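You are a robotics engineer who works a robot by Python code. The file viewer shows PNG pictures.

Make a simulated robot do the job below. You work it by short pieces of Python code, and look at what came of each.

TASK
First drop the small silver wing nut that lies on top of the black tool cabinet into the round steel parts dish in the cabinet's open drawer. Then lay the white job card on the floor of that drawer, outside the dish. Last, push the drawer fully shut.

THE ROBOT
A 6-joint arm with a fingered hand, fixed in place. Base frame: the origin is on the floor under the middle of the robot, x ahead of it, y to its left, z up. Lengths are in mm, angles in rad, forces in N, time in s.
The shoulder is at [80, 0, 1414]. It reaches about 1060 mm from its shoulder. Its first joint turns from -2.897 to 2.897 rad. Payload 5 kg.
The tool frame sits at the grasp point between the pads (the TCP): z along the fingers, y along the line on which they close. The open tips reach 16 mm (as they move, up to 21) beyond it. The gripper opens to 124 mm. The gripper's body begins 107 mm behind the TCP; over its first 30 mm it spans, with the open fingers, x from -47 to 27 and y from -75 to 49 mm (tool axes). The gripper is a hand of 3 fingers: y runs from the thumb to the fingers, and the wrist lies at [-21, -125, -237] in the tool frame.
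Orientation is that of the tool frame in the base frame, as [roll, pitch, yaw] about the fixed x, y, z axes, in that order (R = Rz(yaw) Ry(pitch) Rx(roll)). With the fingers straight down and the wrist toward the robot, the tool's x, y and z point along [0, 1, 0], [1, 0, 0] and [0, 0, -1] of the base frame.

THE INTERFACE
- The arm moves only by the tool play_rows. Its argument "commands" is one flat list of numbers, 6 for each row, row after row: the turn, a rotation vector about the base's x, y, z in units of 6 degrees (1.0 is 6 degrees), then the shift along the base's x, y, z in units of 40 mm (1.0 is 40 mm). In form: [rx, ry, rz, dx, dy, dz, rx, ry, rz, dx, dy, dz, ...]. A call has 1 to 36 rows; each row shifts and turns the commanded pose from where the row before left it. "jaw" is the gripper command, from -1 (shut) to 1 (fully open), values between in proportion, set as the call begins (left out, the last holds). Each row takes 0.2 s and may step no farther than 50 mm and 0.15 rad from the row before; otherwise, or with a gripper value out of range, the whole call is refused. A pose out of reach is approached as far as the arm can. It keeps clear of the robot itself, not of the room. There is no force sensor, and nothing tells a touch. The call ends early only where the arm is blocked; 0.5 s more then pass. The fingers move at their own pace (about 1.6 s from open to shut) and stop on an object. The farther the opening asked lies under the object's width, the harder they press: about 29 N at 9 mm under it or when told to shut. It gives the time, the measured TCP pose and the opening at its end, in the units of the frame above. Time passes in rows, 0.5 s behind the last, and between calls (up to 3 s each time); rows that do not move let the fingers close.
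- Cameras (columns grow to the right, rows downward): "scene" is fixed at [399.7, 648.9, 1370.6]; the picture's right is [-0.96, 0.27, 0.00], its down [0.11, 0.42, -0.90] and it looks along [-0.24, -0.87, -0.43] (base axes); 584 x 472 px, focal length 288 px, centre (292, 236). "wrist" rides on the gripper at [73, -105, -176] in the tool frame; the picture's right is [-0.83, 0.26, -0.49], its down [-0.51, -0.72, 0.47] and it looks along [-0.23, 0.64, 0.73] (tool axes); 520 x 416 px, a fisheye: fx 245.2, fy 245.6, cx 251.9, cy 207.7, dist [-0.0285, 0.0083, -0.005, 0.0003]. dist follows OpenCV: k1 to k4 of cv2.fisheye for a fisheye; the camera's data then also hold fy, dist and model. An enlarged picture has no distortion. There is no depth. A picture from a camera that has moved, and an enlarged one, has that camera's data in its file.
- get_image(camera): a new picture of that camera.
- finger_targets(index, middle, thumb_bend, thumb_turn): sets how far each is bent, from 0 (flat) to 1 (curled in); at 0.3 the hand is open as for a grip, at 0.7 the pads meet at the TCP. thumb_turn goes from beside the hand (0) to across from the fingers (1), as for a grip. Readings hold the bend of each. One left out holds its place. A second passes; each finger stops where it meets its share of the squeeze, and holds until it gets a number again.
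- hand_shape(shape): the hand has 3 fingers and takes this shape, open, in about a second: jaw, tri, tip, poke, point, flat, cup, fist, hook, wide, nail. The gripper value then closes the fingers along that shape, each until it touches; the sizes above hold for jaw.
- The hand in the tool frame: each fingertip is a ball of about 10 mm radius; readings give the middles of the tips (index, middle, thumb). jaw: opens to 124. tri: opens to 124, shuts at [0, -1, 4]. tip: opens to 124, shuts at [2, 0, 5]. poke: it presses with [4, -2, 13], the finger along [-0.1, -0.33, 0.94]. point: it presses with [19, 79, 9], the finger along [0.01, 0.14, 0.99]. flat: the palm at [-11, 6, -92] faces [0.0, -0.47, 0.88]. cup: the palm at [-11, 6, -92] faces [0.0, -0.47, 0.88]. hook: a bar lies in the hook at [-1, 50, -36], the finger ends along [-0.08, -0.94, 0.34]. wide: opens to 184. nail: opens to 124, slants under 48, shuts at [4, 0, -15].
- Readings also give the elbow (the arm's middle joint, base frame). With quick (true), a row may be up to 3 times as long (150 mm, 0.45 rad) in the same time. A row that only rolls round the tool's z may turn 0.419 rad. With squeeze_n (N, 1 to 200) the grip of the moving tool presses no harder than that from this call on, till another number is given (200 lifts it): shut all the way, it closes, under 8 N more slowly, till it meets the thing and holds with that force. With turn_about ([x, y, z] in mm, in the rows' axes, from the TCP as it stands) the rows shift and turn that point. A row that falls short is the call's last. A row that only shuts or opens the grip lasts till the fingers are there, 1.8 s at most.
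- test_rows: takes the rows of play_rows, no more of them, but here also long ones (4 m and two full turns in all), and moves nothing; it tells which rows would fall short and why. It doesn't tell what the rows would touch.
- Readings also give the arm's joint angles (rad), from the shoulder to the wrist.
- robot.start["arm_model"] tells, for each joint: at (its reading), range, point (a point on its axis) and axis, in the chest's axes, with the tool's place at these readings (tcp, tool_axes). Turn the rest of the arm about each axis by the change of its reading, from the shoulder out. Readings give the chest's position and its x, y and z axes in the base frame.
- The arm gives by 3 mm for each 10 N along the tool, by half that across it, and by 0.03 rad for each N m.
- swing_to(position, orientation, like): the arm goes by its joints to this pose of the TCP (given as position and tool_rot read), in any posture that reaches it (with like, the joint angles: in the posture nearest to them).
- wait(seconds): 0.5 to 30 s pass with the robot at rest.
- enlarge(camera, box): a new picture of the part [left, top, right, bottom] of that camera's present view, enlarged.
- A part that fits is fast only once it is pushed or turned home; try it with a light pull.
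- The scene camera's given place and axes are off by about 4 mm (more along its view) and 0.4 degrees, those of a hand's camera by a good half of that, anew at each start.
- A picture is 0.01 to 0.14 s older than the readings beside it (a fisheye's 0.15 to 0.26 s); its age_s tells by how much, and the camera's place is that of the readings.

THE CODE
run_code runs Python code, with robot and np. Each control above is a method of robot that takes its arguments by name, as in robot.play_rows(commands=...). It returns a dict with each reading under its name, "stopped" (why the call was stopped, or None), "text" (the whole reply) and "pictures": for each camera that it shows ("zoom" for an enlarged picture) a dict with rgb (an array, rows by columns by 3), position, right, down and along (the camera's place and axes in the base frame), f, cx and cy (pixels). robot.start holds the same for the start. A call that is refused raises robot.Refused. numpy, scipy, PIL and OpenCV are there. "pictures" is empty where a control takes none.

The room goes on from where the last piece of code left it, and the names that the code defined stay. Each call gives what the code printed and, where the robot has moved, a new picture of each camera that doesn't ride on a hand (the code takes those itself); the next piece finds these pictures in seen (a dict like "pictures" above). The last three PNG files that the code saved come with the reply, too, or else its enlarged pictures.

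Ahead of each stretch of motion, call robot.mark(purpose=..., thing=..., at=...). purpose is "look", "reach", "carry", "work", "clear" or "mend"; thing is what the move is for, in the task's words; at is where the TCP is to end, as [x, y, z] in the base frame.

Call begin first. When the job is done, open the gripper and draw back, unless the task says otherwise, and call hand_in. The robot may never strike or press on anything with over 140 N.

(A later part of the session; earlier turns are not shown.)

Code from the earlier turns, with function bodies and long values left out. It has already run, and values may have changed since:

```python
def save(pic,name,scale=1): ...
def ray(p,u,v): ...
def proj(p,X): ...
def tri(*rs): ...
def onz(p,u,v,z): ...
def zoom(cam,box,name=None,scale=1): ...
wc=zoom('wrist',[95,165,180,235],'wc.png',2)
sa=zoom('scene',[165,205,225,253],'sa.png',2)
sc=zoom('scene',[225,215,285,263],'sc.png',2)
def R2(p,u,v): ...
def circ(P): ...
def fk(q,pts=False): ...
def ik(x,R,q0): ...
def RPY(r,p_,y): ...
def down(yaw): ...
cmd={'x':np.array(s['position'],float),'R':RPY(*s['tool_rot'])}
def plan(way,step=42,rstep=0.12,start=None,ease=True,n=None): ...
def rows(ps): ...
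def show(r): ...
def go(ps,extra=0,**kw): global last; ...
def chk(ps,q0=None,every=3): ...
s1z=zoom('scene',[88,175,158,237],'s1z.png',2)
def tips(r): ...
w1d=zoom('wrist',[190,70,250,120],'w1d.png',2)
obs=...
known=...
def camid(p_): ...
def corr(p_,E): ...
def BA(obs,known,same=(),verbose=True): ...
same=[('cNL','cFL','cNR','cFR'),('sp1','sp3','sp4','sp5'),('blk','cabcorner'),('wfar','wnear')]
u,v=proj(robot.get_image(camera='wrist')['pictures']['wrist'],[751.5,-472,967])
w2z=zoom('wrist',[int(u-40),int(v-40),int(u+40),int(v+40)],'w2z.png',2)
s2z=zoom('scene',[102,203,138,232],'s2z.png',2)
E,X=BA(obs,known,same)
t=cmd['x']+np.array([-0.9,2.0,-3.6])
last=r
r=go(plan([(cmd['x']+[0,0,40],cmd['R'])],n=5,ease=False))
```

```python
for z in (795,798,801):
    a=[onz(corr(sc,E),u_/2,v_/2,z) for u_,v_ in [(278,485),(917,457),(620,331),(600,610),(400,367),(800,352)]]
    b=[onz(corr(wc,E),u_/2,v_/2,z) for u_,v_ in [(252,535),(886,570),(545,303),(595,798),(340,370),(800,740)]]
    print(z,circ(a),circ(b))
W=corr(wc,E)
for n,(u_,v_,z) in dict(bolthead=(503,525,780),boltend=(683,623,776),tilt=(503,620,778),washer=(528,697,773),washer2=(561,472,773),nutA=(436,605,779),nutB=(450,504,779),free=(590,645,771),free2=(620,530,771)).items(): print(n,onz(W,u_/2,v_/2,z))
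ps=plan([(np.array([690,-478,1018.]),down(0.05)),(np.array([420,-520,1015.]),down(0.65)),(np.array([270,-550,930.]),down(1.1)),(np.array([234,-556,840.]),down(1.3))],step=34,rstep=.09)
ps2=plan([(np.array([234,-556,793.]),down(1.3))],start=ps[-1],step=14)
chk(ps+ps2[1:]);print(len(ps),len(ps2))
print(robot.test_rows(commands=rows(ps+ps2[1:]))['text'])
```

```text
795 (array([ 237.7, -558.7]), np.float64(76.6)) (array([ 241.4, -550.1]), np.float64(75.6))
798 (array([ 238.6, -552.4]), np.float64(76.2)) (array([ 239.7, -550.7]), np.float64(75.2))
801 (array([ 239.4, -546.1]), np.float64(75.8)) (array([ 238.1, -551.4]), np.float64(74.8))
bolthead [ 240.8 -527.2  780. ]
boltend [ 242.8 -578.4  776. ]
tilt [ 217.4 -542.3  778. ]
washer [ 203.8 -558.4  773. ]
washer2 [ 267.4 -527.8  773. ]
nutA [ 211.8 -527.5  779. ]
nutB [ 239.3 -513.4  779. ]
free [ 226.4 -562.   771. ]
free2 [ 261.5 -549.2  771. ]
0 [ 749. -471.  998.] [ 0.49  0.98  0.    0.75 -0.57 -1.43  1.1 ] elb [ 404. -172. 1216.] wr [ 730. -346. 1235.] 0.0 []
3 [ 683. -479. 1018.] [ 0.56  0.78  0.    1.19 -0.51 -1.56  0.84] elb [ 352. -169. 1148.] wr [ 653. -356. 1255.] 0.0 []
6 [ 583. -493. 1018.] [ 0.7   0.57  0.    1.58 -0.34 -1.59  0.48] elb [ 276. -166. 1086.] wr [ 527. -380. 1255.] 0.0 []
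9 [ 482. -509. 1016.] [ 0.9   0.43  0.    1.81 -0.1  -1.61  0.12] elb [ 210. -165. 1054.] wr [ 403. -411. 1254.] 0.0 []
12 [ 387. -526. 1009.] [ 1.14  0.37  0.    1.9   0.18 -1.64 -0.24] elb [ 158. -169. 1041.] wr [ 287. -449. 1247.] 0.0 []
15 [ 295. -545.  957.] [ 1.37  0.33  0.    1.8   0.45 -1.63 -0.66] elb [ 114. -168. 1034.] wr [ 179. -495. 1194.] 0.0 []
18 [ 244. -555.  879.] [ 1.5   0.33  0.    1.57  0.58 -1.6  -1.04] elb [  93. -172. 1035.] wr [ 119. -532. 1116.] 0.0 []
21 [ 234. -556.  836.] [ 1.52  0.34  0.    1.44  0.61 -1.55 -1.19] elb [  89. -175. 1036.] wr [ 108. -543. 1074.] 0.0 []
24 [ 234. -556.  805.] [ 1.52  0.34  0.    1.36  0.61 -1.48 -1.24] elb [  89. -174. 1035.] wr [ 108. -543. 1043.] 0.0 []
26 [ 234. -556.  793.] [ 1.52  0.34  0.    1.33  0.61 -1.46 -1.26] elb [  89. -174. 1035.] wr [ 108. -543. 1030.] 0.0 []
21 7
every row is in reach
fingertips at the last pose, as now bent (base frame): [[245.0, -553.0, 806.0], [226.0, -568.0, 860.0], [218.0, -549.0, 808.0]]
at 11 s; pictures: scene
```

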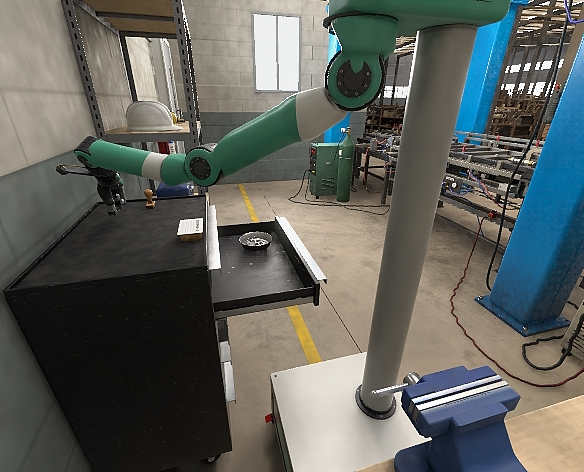

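```python
ps=plan([(np.array([690,-478,1018.]),down(0.05)),(np.array([420,-520,1015.]),down(0.7)),(np.array([285,-545,930.]),down(1.2)),(np.array([259,-550,830.]),down(1.4))],step=34,rstep=.09)
ps=ps[:-1]+plan([(np.array([259,-550,789.]),down(1.4))],start=ps[-2],n=4,ease=False)[1:]
print(np.round([np.linalg.norm(b[0]-a[0]) for a,b in zip(ps[:-1],ps[1:])]))
print(robot.test_rows(commands=rows(ps))['text'])
robot.mark(purpose='carry',thing='small silver wing nut',at=[259,-550,788])
r=go(ps)
w5z=zoom('wrist',[int(u-75),int(v-75),int(u+75),int(v+75)],'w5z.png',2)
s5z=zoom('scene',[225,210,285,258],'s5z.png',2)
```

```text
[12. 25. 32. 33. 34. 34. 35. 34. 33. 31. 29. 28. 30. 31. 30. 29. 26. 28.
 34. 28. 14. 14. 14. 14.]
every row is in reach
fingertips at the last pose, as now bent (base frame): [[269.0, -547.0, 802.0], [252.0, -563.0, 856.0], [242.0, -545.0, 804.0]]
{'stopped': None, 'time_s': 16.7, 'position': [258.0, -549.7, 788.7], 'tool_rot': [-3.139, -0.004, 1.398], 'width': 4.3, 'shape': 'nail', 'bend': [0.75, 0.99, 0.5, 1.0], 'fingertips': [[6.2, 9.8, -13.4], [-13.1, -4.2, -67.6], [2.6, -17.0, -16.0]], 'joint angles': [1.477, 0.36, 0.0, 1.283, 0.621, -1.473, -1.311], 'elbow': [99.8, -182.2, 1036.8]}
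cmd [ 259. -550.  789.]
at 17 s; pictures: scene, w5z.png, s5z.png
```

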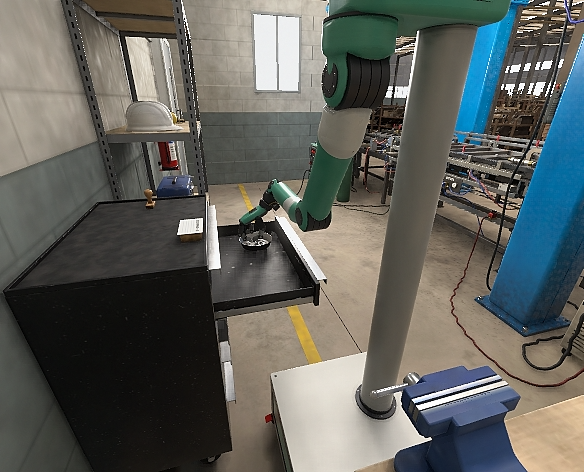

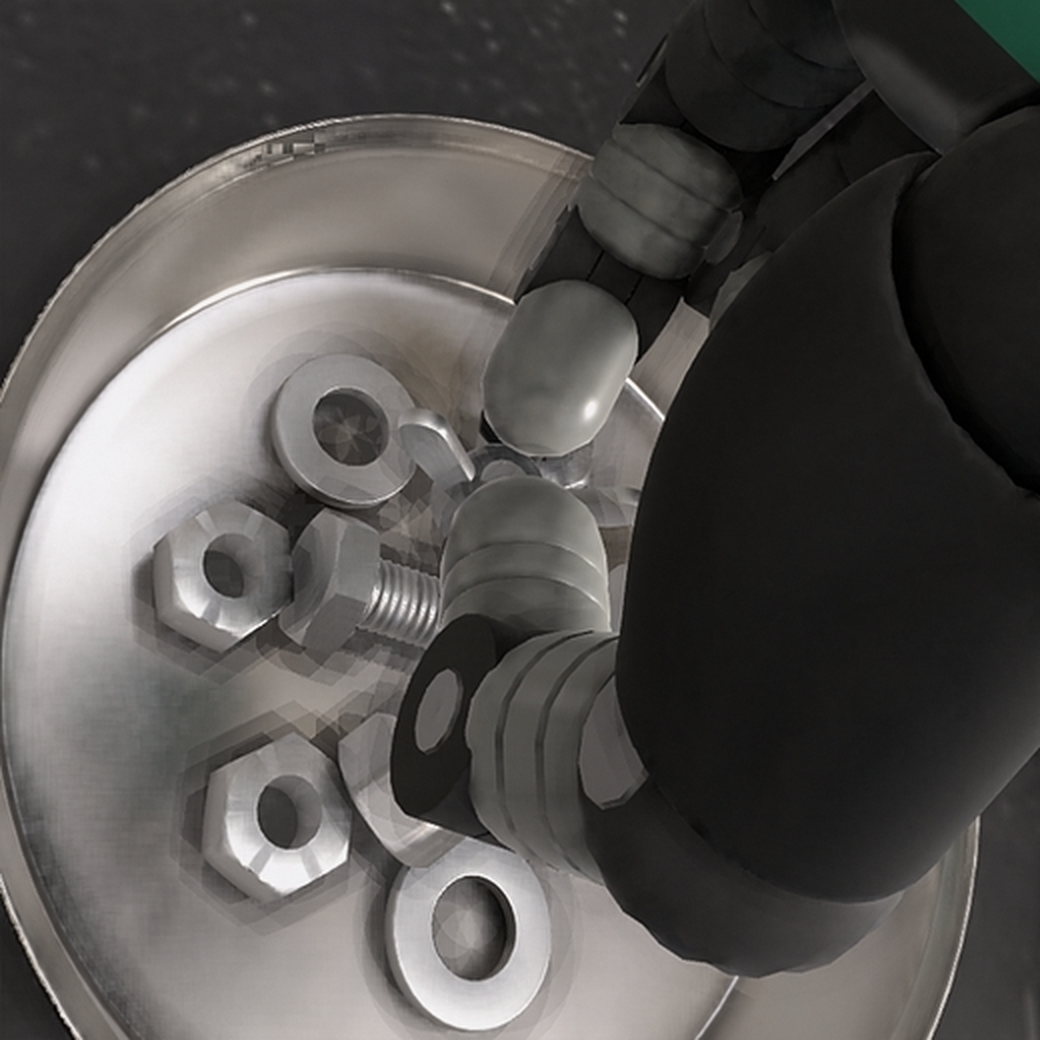

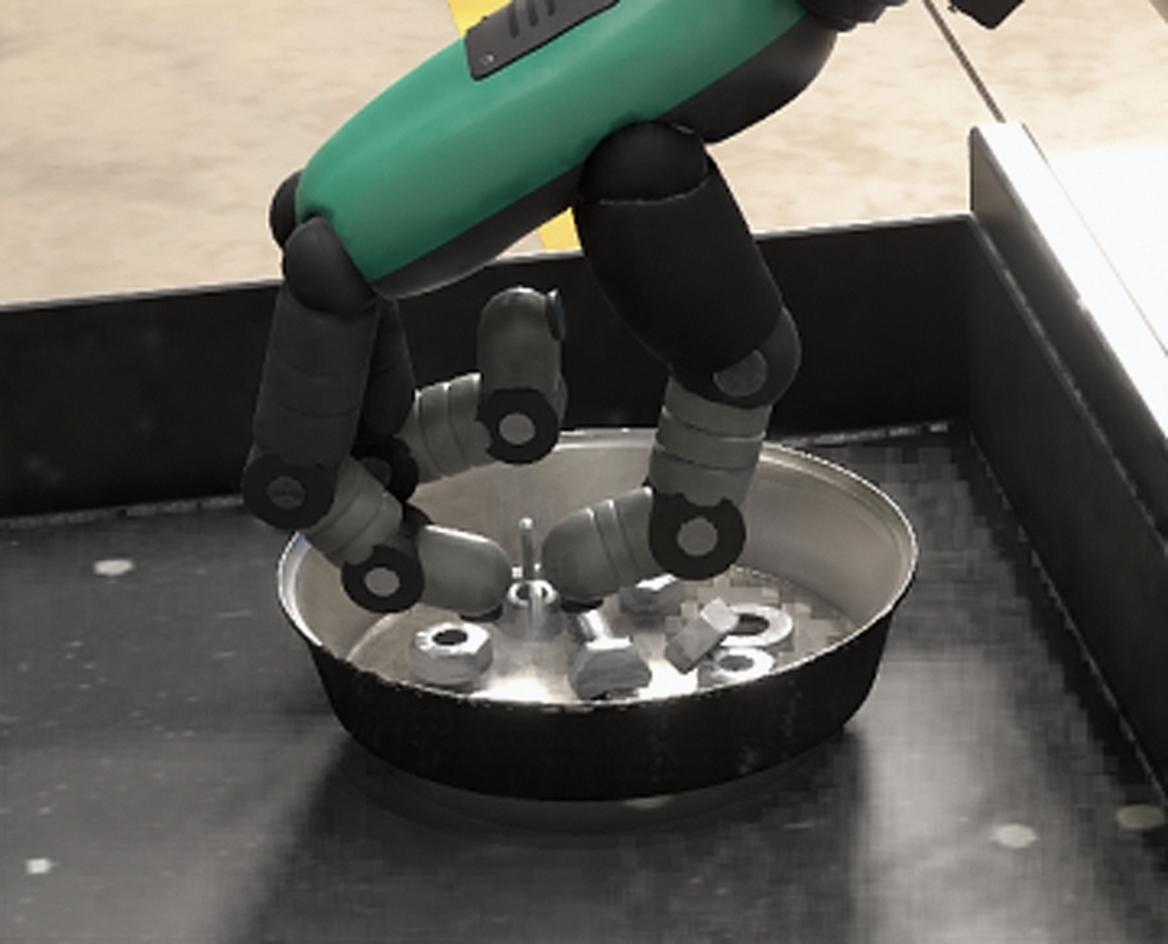

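```python
robot.mark(purpose='clear',thing='small silver wing nut',at=[262,-535,880])
r=robot.play_rows(commands=[0.]*6,jaw=-0.6);last=r;show(r)
s6z=zoom('scene',[225,210,285,258],'s6z.png',2)
w6z=zoom('wrist',[int(u-75),int(v-75),int(u+75),int(v+75)],'w6z.png',2)
```

```text
{'stopped': None, 'time_s': 18.1, 'position': [258.0, -549.7, 788.5], 'tool_rot': [-3.139, -0.004, 1.398], 'width': 24.2, 'shape': 'nail', 'bend': [0.72, 0.93, 0.5, 1.0], 'fingertips': [[5.2, 22.4, -14.0], [-13.5, -3.2, -57.1], [2.8, -22.6, -17.0]], 'joint angles': [1.477, 0.36, 0.0, 1.283, 0.621, -1.471, -1.311], 'elbow': [99.8, -182.2, 1036.8]}
at 18 s; pictures: scene, s6z.png, w6z.png
```

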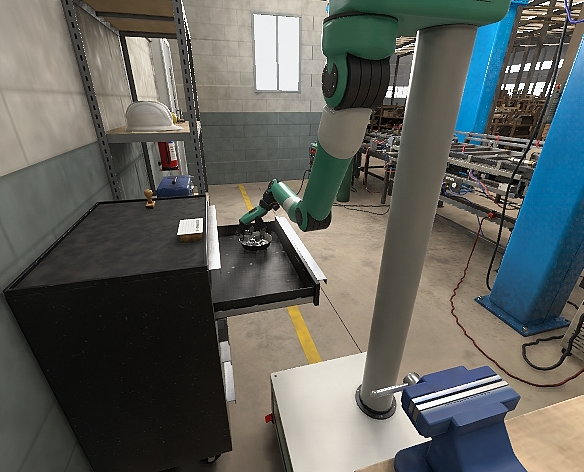

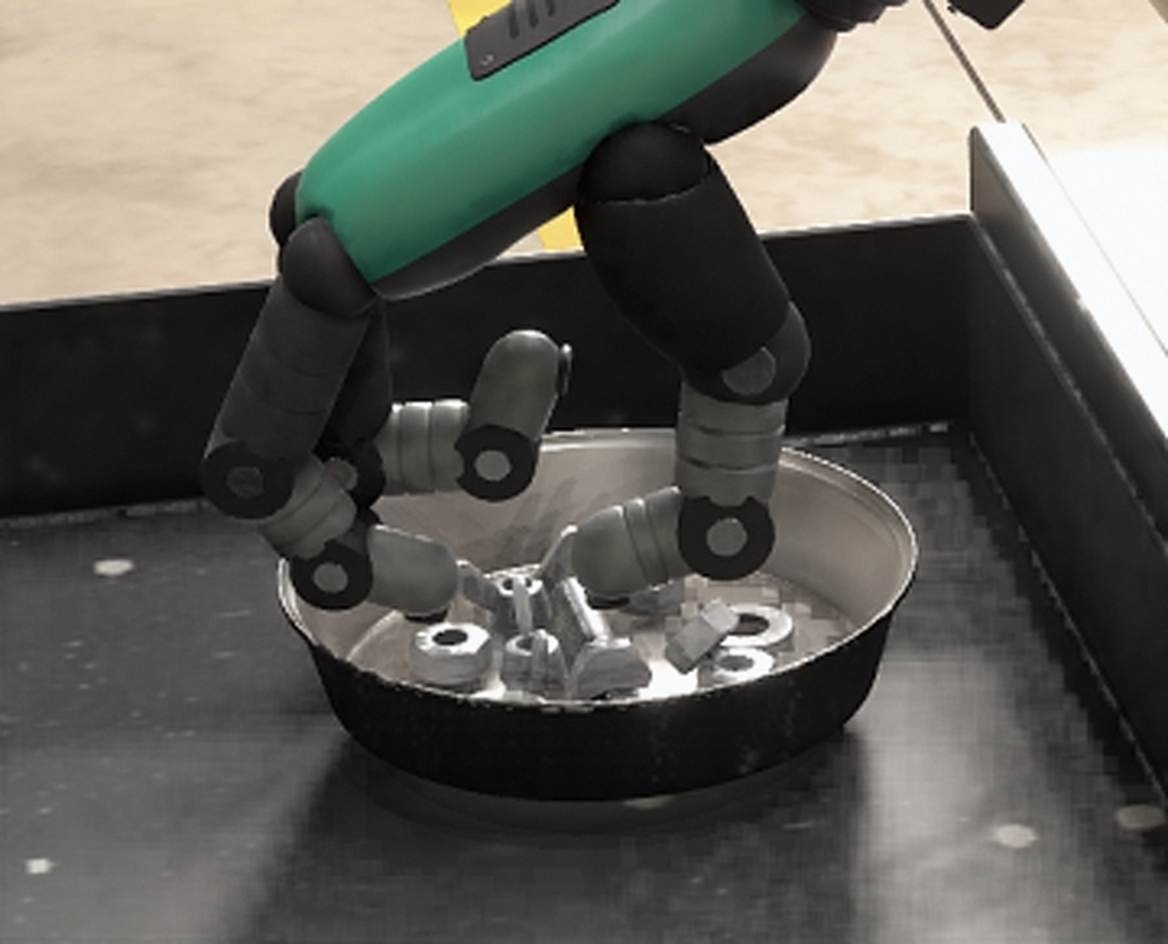

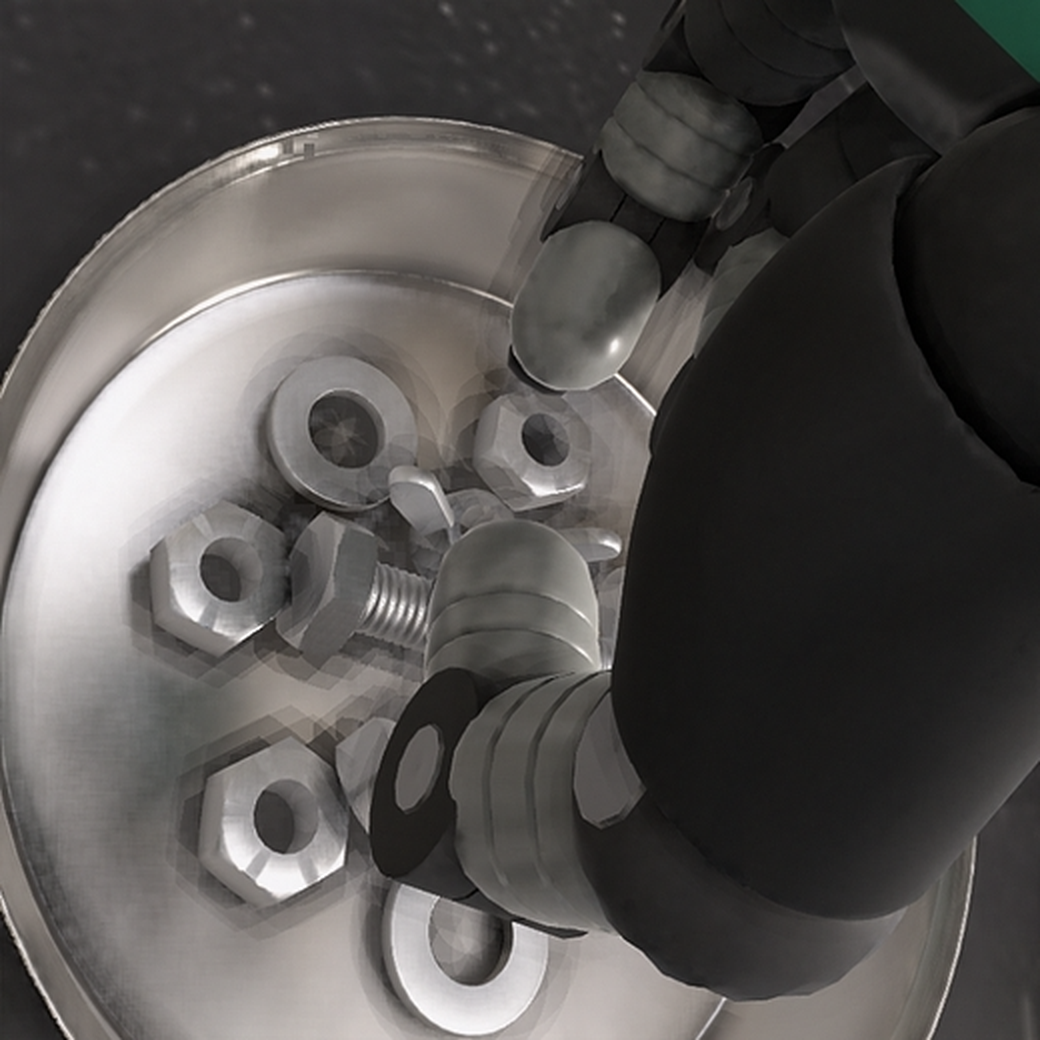

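```python
psA=plan([(np.array([259,-548,830.]),down(1.41)),(np.array([263,-530,885.]),down(1.43))],step=32)
psB=plan([(np.array([300,-450,995.]),down(1.48)),(np.array([400,-355,1040.]),down(1.54)),(np.array([487.4,-298,1030.]),down(np.pi/2))],start=psA[-1],step=38)
chk(psA+psB[1:],every=2)
t=robot.test_rows(commands=rows(psA+psB[1:]))['text'];print(t)
print('rim',tri(R2(corr(w1d,E),493,429),R2(corr(s1z,E),213,416)))
if t.startswith('every row'):
    robot.mark(purpose='clear',thing='small silver wing nut',at=[263,-530,885])
    r=go(psA)
    robot.mark(purpose='reach',thing='white job card',at=[487.4,-298,998])
    r=robot.hand_shape(shape='jaw');show(r)
    r=go(psB,jaw=-1+2*94/124)
    print(tips(r))
    w7=robot.get_image(camera='wrist')['pictures']['wrist']
    u7,v7=proj(w7,[487,-300,991])
    w7z=zoom('wrist',[int(u7-90),int(v7-90),int(u7+90),int(v7+90)],'w7z.png',2)
    s7z=zoom('scene',[155,185,235,250],'s7z.png',2)
    s7d=zoom('scene',[230,220,280,260],'s7d.png',1)
```

```text
0 [ 259. -550.  789.] [ 1.48  0.36  0.    1.28  0.62 -1.47 -1.31] elb [  97. -182. 1039.] wr [ 132. -550. 1026.] 0.0 []
2 [ 259. -549.  815.] [ 1.48  0.36  0.    1.36  0.62 -1.53 -1.28] elb [  97. -182. 1039.] wr [ 132. -550. 1053.] 0.0 []
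4 [ 260. -541.  861.] [ 1.47  0.35  0.    1.49  0.62 -1.64 -1.21] elb [  98. -180. 1039.] wr [ 134. -543. 1098.] 0.0 []
6 [ 263. -530.  885.] [ 1.47  0.34  0.    1.57  0.63 -1.7  -1.17] elb [  99. -176. 1037.] wr [ 136. -534. 1122.] 0.0 []
8 [ 268. -509.  922.] [ 1.45  0.33  0.    1.7   0.64 -1.79 -1.1 ] elb [ 100. -169. 1034.] wr [ 141. -515. 1160.] 0.0 []
10 [ 288. -470.  977.] [ 1.4   0.31  0.    1.89  0.66 -1.92 -0.98] elb [ 108. -161. 1031.] wr [ 162. -478. 1215.] 0.0 []
12 [ 319. -426. 1011.] [ 1.32  0.29  0.    2.03  0.67 -1.98 -0.86] elb [ 119. -151. 1028.] wr [ 193. -438. 1249.] 0.0 [5]
14 [ 370. -379. 1036.] [ 1.18  0.28  0.    2.13  0.64 -2.01 -0.73] elb [ 138. -140. 1026.] wr [ 244. -395. 1273.] 0.0 [5]
16 [ 425. -337. 1040.] [ 1.02  0.27  0.    2.16  0.58 -1.97 -0.64] elb [ 157. -125. 1024.] wr [ 300. -355. 1277.] 0.0 []
18 [ 477. -304. 1033.] [ 0.88  0.27  0.    2.14  0.51 -1.91 -0.58] elb [ 174. -113. 1024.] wr [ 352. -325. 1270.] 0.0 []
19 [ 487. -298. 1030.] [ 0.85  0.27  0.    2.13  0.5  -1.89 -0.57] elb [ 178. -110. 1024.] wr [ 363. -319. 1267.] 0.0 []
every row is in reach
fingertips at the last pose, as now bent (base frame): [[509.0, -294.0, 1043.0], [483.0, -312.0, 1086.0], [464.0, -296.0, 1046.0]]
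rim (array([ 890. , -732.6,  968.5]), [0.0, 0.0])
{'stopped': None, 'time_s': 19.8, 'position': [262.4, -531.4, 883.8], 'tool_rot': [3.142, 0.003, 1.429], 'width': 24.2, 'shape': 'nail', 'bend': [0.72, 0.93, 0.5, 1.0], 'fingertips': [[5.2, 22.4, -14.0], [-13.5, -3.2, -57.1], [2.8, -22.6, -17.0]], 'joint angles': [1.466, 0.342, 0.0, 1.571, 0.628, -1.696, -1.175], 'elbow': [97.1, -175.8, 1032.8]}
cmd [ 263. -530.  885.]
{'stopped': None, 'time_s': 20.7, 'position': [262.4, -531.6, 883.8], 'tool_rot': [3.142, 0.001, 1.429], 'width': 117.8, 'shape': 'jaw', 'bend': [0.3, 0.32, 0.33, 0.97], 'fingertips': [[7.6, 70.8, 3.7], [-14.5, 67.5, 5.6], [1.1, -70.7, 3.1]], 'joint angles': [1.466, 0.342, 0.0, 1.569, 0.628, -1.698, -1.175], 'elbow': [100.5, -176.6, 1035.1]}
{'stopped': None, 'time_s': 23.9, 'position': [488.4, -297.3, 1029.0], 'tool_rot': [-3.136, 0.0, 1.571], 'width': 92.7, 'shape': 'jaw', 'bend': [0.39, 0.4, 0.41, 0.98], 'fingertips': [[8.4, 55.5, 4.8], [-15.4, 56.4, 5.8], [0.2, -57.8, 3.4]], 'joint angles': [0.845, 0.269, 0.0, 2.126, 0.49, -1.894, -0.567], 'elbow': [175.9, -113.0, 1023.5]}
cmd [ 487.4 -298.  1030. ]
[[ 543.9 -288.9 1023.9]
 [ 544.8 -312.7 1022.9]
 [ 430.6 -297.1 1025.9]]
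at 24 s; pictures: scene, w7z.png, s7z.png, s7d.png
```

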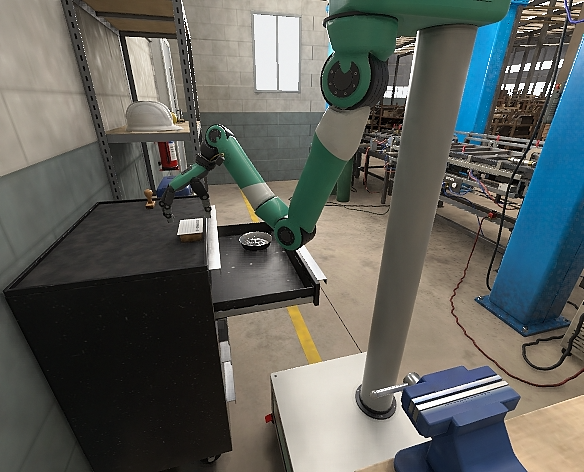

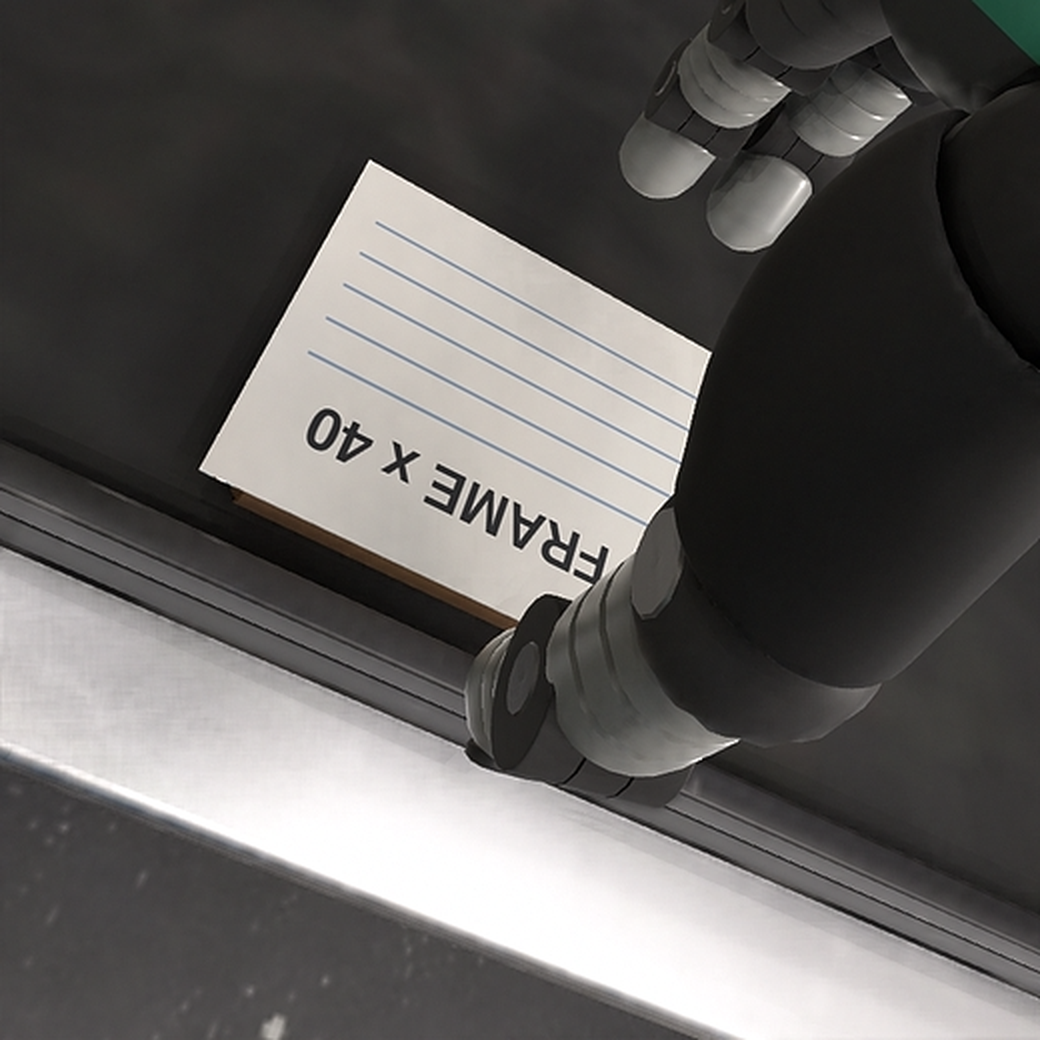

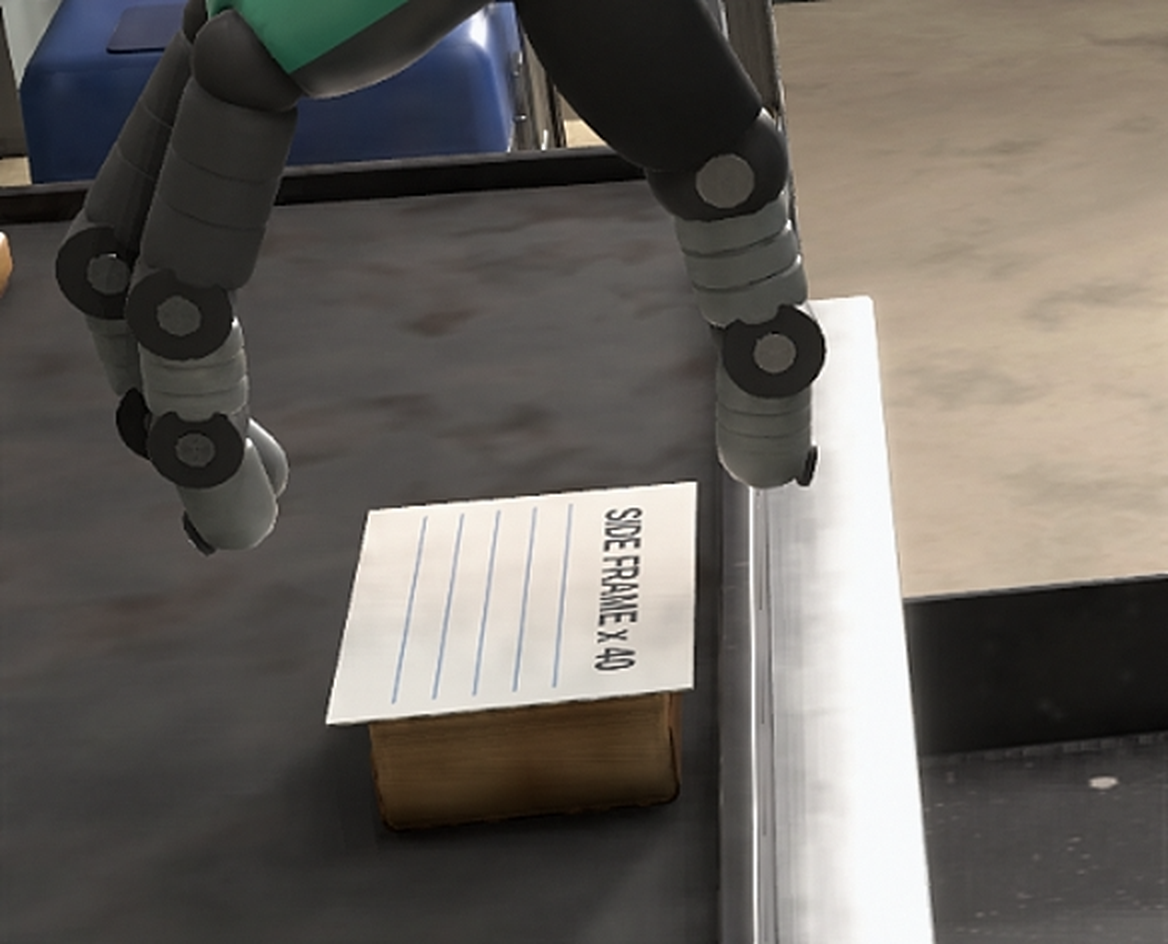

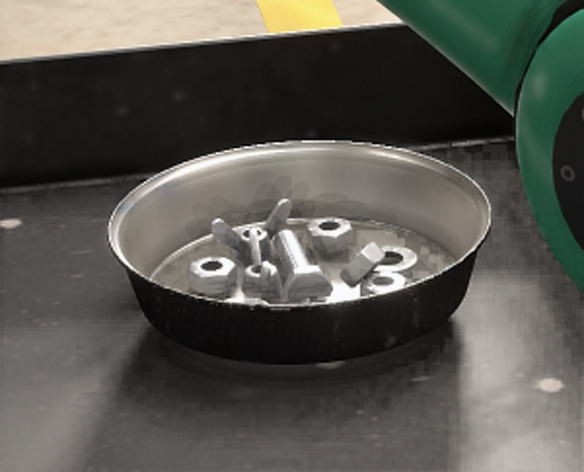

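```python
obs['cNL'].append((w7z,199,469));obs['cFL'].append((w7z,370,159))
obs['dn'].append((w6z,546,440))
T=tips(last)
for t in T: print(proj(corr(w7z,E),t)*2,proj(corr(s7z,E),t)*2)
known+= [(s7z,232,503,T[0],.8),(s7z,764,441,T[2],.8)]
E,X=BA(obs,known,same)
print(onz(corr(w7z,E),711/2,353/2,X['cNL'][2]),onz(corr(w7z,E),517/2,621/2,X['cNL'][2]))
```

```text
[653.54549141 153.10111717] [233.89454417 502.11815846]
[738.04426293 205.00611401] [241.04291192 468.97705744]
[522.77681416 689.27953785] [761.68352617 435.14142074]
scene [-0.6 -1.3  2.2] [ 0.56  0.16 -0.29]
wrist [ 0.1 -1.1 -2.6] [ 0.05 -0.05  0.01]
(np.float64(-75.4), np.float64(-670.8), np.float64(1371.2)) [0.2 0.  0. ] [ 0.04 -0.05 -0.08]
(np.float64(167.8), np.float64(-460.5), np.float64(964.1)) [-0.  -0.1  0. ] [-0.01  0.   -0.01]
(np.float64(383.3), np.float64(-226.3), np.float64(1205.2)) [-0.4  0.4 -0.2] [0.04 0.05 0.01]
(np.float64(822.5), np.float64(-370.3), np.float64(1134.9)) [ 0.1 -0.5  0.2] [-0.05  0.    0.02]
(np.float64(825.8), np.float64(-366.0), np.float64(1174.8)) [-0.3  0.2  0. ] [0.05 0.07 0.06]
cNL [ 449.6 -236.8  991.1] [0.6 0.9 0.6]
cFL [ 525.8 -236.3  991.3] [0.6 0.8 0.6]
cNR [ 449.6 -363.8  991.1] [0.6 0.8 0.6]
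cFR [ 525.8 -363.9  991.3] [0.6 0.7 0.6]
hole [ 751.9 -471.4  967.5] [0.5 0.6 0.7]
wfar [ 768.8 -472.   977.6] [0.5 0.6 0.7]
wnear [ 735.7 -470.5  977.7] [0.7 0.8 0.7]
dw [ 255.1 -582.8  779.6] [0.9 0.8 1.3]
dn [ 274.9 -558.4  779.2] [0.9 0.8 1.1]
dn2 [ 223.9 -582.5  779.7] [0.9 0.8 1.3]
sp1 [ 375.6 -509.8  757.2] [0.9 0.8 1. ]
sp3 [ 158.2 -468.   757.2] [0.8 0.9 1. ]
sp4 [ 284.7 -398.4  757.3] [0.8 0.9 1. ]
sp5 [ 358.7 -390.6  757.2] [0.8 0.9 1. ]
blk [ 456.8 -246.8  960.7] [0.7 1.  0.7]
hR [  65.2 -691.6  832.2] [1.  0.9 1.8]
fRo [  99.7 -716.1  835. ] [1.  0.9 1.7]
cabcorner [ 888.1 -728.5  960.8] [1.  2.2 0.8]
cost 17.85897849216039 2.960385815066667
[ 526.3 -330.   991.1] [ 449.9 -304.3  991.1]
at 24 s; pictures: none, as the robot has not moved
```

```python
r=go(plan([(np.array([487.8,-298.5,996.]),down(np.pi/2))],n=4))
print(tips(r))
T=tips(r)
if abs(r['position'][2]-995)<1.6 and abs(r['position'][0]-488.7)<2.5:
    r=robot.play_rows(commands=[0.]*6,jaw=-1,squeeze_n=4);last=r;show(r);print(tips(r))
w8z=zoom('wrist',[int(u7-80),int(v7-100),int(u7+100),int(v7+80)],'w8z.png',2)
s8z=zoom('scene',[160,200,220,248],'s8z.png',2)
```

```text
{'stopped': None, 'time_s': 25.1, 'position': [487.8, -299.6, 994.6], 'tool_rot': [-3.138, 0.0, 1.571], 'width': 92.7, 'shape': 'jaw', 'bend': [0.39, 0.4, 0.41, 0.98], 'fingertips': [[8.4, 55.5, 4.8], [-15.4, 56.4, 5.8], [0.2, -57.8, 3.4]], 'joint angles': [0.846, 0.215, 0.0, 2.084, 0.482, -1.81, -0.614], 'elbow': [164.9, -98.5, 1016.2]}
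cmd [ 487.8 -298.5  996. ]
[[ 543.3 -291.2  989.6]
 [ 544.2 -315.   988.6]
 [ 430.  -299.4  991.4]]
{'stopped': None, 'time_s': 26.4, 'position': [487.7, -299.5, 994.8], 'tool_rot': [-3.14, 0.0, 1.573], 'width': 67.5, 'shape': 'jaw', 'bend': [0.48, 0.47, 0.49, 1.0], 'fingertips': [[8.2, 44.4, 4.6], [-15.6, 44.4, 4.7], [0.5, -42.8, 4.5]], 'joint angles': [0.846, 0.215, 0.0, 2.084, 0.482, -1.81, -0.614], 'elbow': [164.9, -98.5, 1016.2]}
[[ 532.1 -291.2  990.1]
 [ 532.1 -315.   990. ]
 [ 444.9 -299.1  990.4]]
at 26 s; pictures: scene, w8z.png, s8z.png
```

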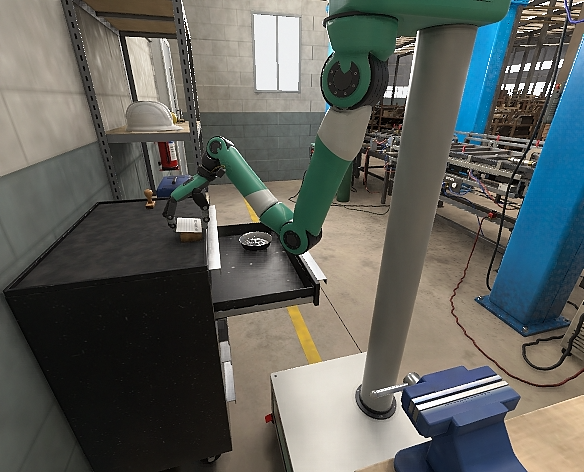

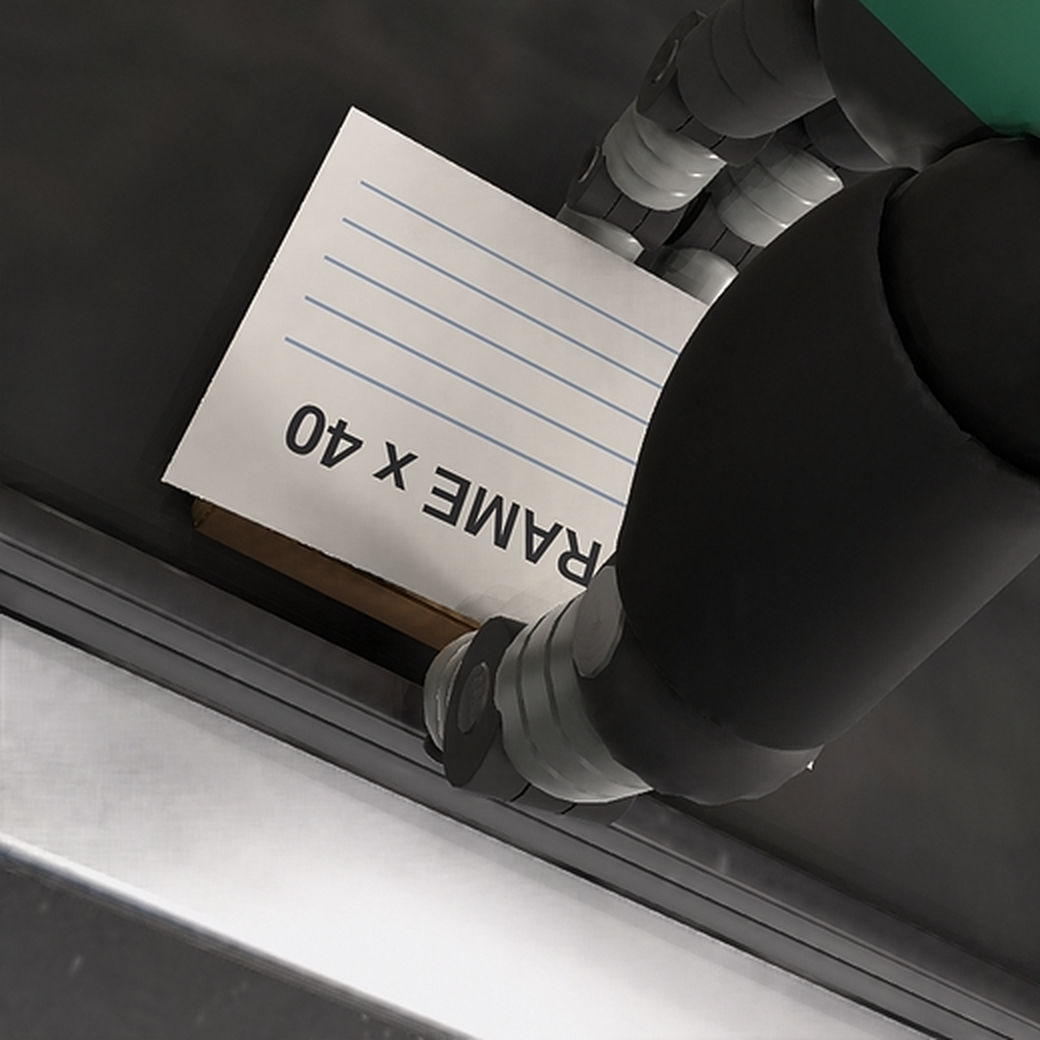

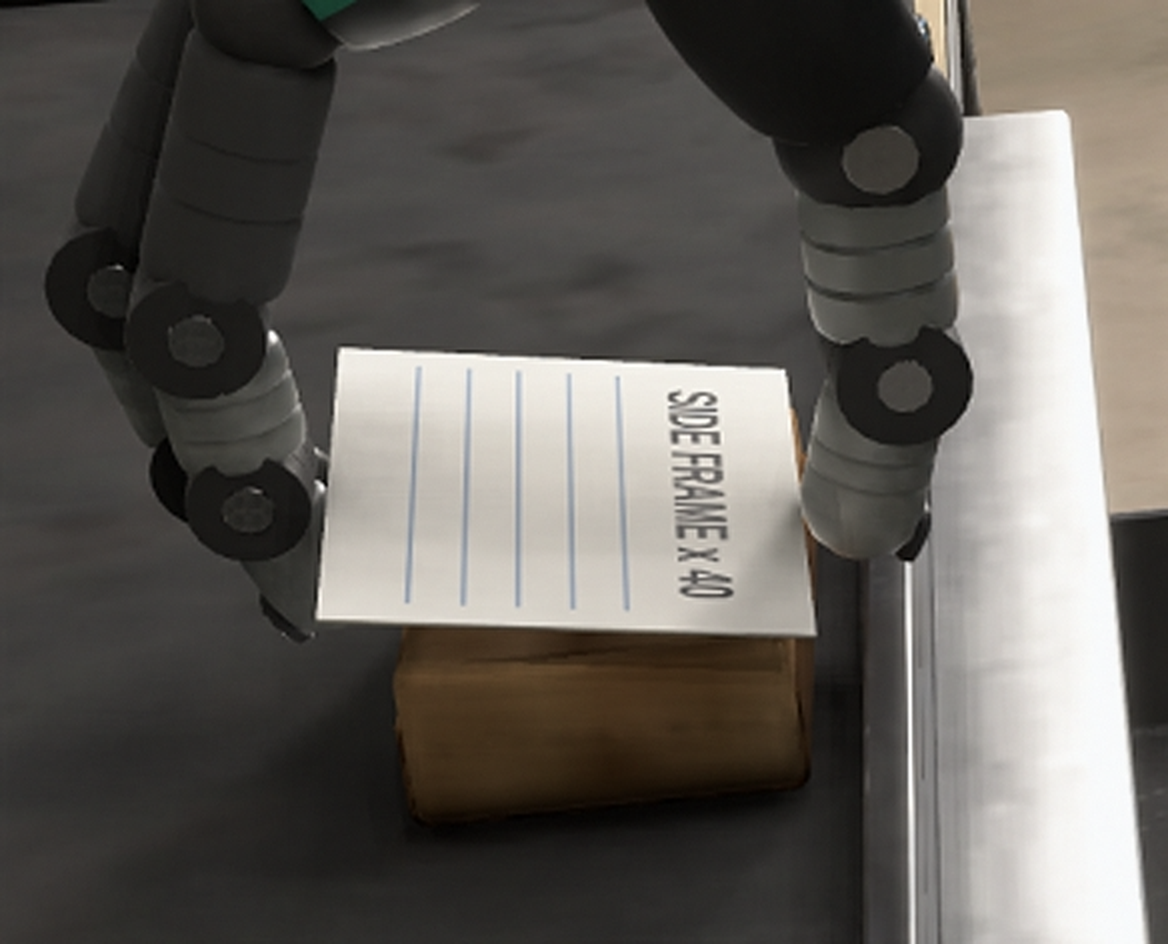

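```python
S8=corr(s8z,E);W8=corr(w8z,E)
NL,e1=tri(R2(S8,816,634),R2(W8,161,481));FL,e2=tri(R2(S8,316,619),R2(W8,352,106));NR,e3=tri(R2(S8,786,370),R2(W8,812,769))
print(NL,e1,FL,e2,NR,e3)
o,d=R2(S8,338,348);n=np.cross(FL-NL,NR-NL);print(o+d*((NL-o)@n)/(d@n))
print(np.linalg.norm(FL-NL),np.linalg.norm(NR-NL))
print('block',onz(S8,808/2,783/2,960.7),onz(S8,415/2,826/2,960.7),onz(corr(sa,E),712/2,685/2,960.7),onz(corr(sa,E),319/2,727/2,960.7))
s8y=zoom('scene',[192,215,212,231],'s8y.png',2)
s8x=zoom('scene',[166,215,186,231],'s8x.png',2)
```

```text
[ 450.9 -236.2  991.4] [0.9, 0.9] [ 525.5 -232.8 1003.4] [1.4, 1.4] [ 457.5 -365.   989.1] [0.7, 0.7]
[ 533.78042506 -364.68471103 1001.28799245]
75.63544142794437 128.98949569635508
block [ 456.8 -246.   960.7] [ 518.9 -245.5  960.7] [ 456.6 -246.2  960.7] [ 518.7 -246.1  960.7]
at 26 s; pictures: s8y.png, s8x.png
```

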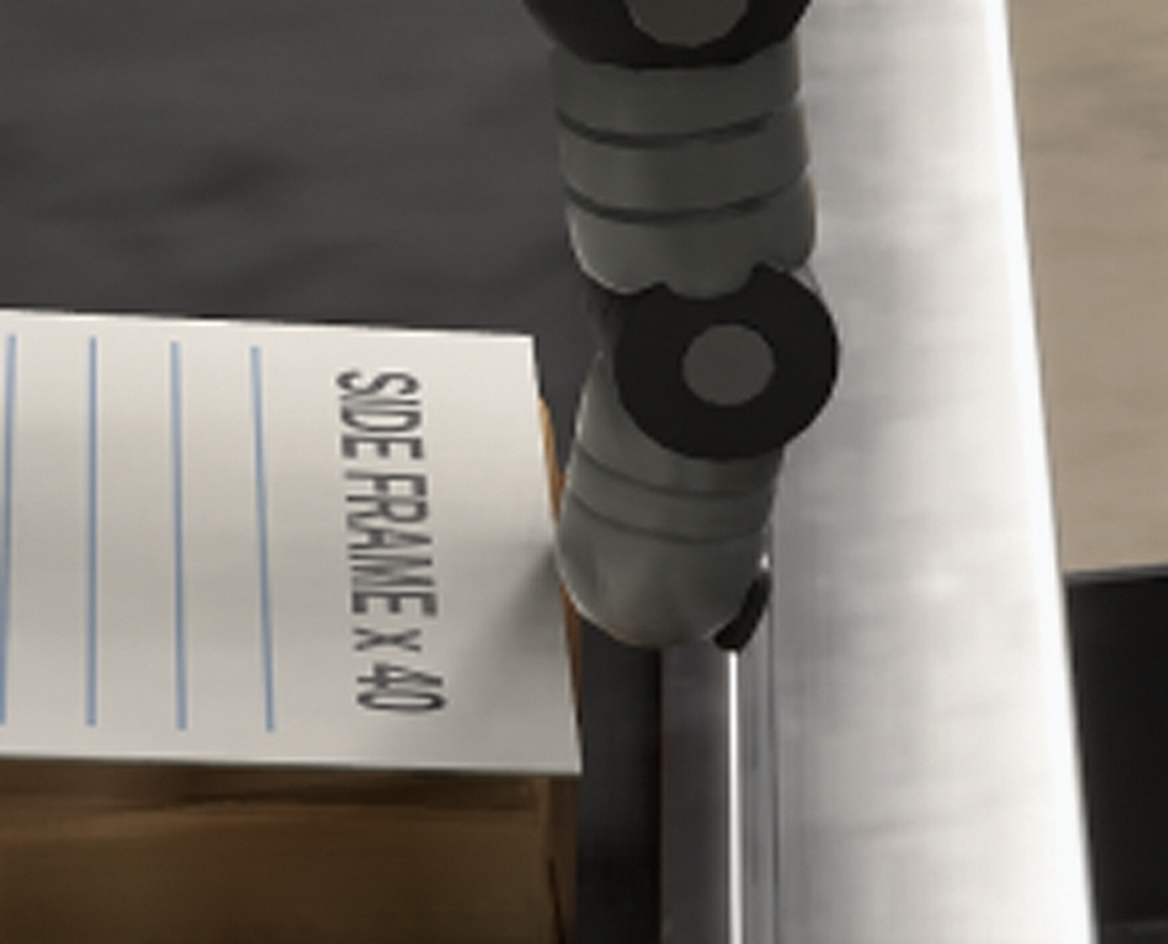

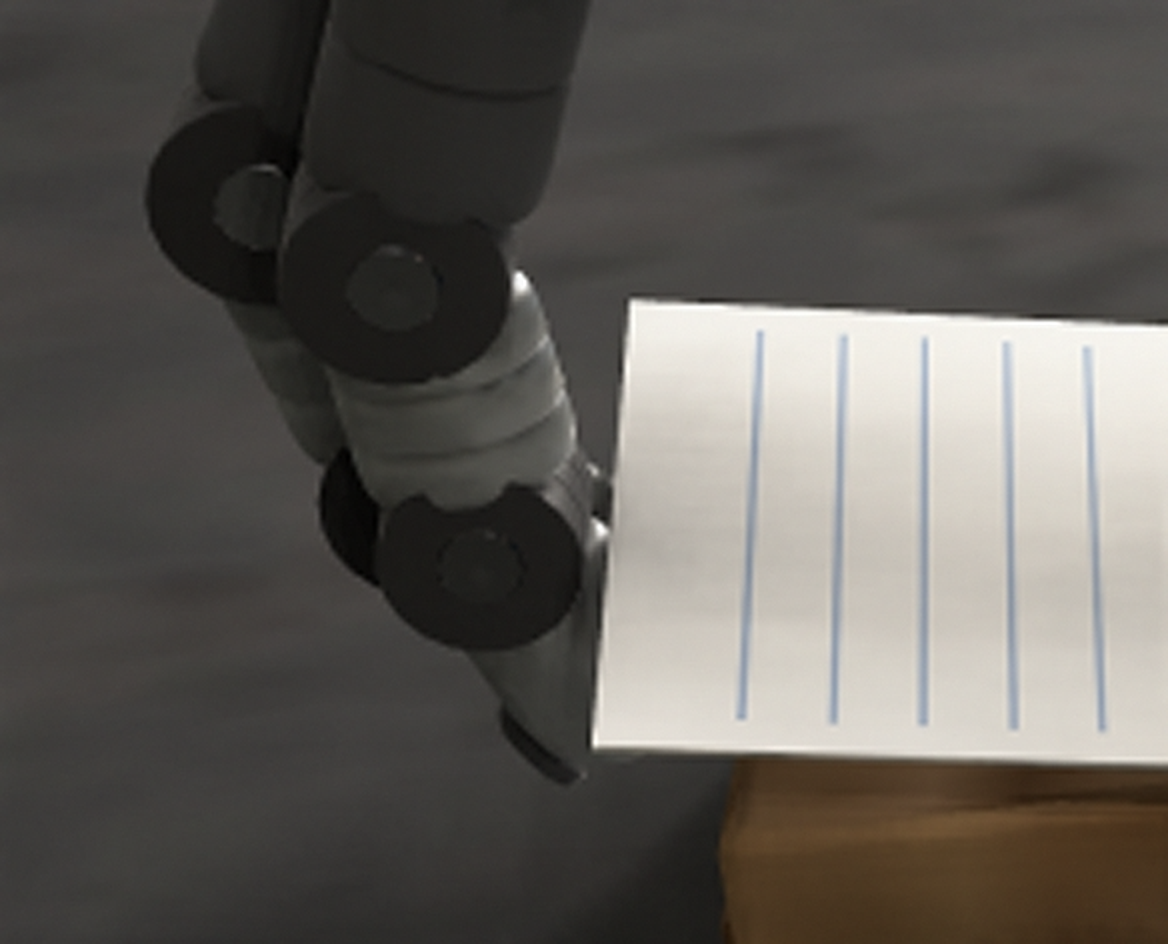

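```python
robot.mark(purpose='carry',thing='white job card',at=[275,-320,772])
r=go(plan([(cmd['x']+[-3,0,30],cmd['R'])],n=4))
w9z=zoom('wrist',[int(u7-80),int(v7-100),int(u7+100),int(v7+80)],'w9z.png',2)
s9z=zoom('scene',[160,195,220,243],'s9z.png',2)
```

```text
{'stopped': None, 'time_s': 27.7, 'position': [485.3, -298.1, 1023.8], 'tool_rot': [-3.14, 0.0, 1.573], 'width': 56.5, 'shape': 'jaw', 'bend': [0.48, 0.61, 0.49, 1.0], 'fingertips': [[8.0, 43.9, 5.5], [-15.2, 24.0, 5.5], [0.6, -44.8, 5.1]], 'joint angles': [0.852, 0.257, 0.0, 2.126, 0.494, -1.885, -0.578], 'elbow': [176.3, -108.4, 1020.6]}
cmd [ 484.8 -298.5 1026. ]
at 29 s; pictures: scene, w9z.png, s9z.png
```

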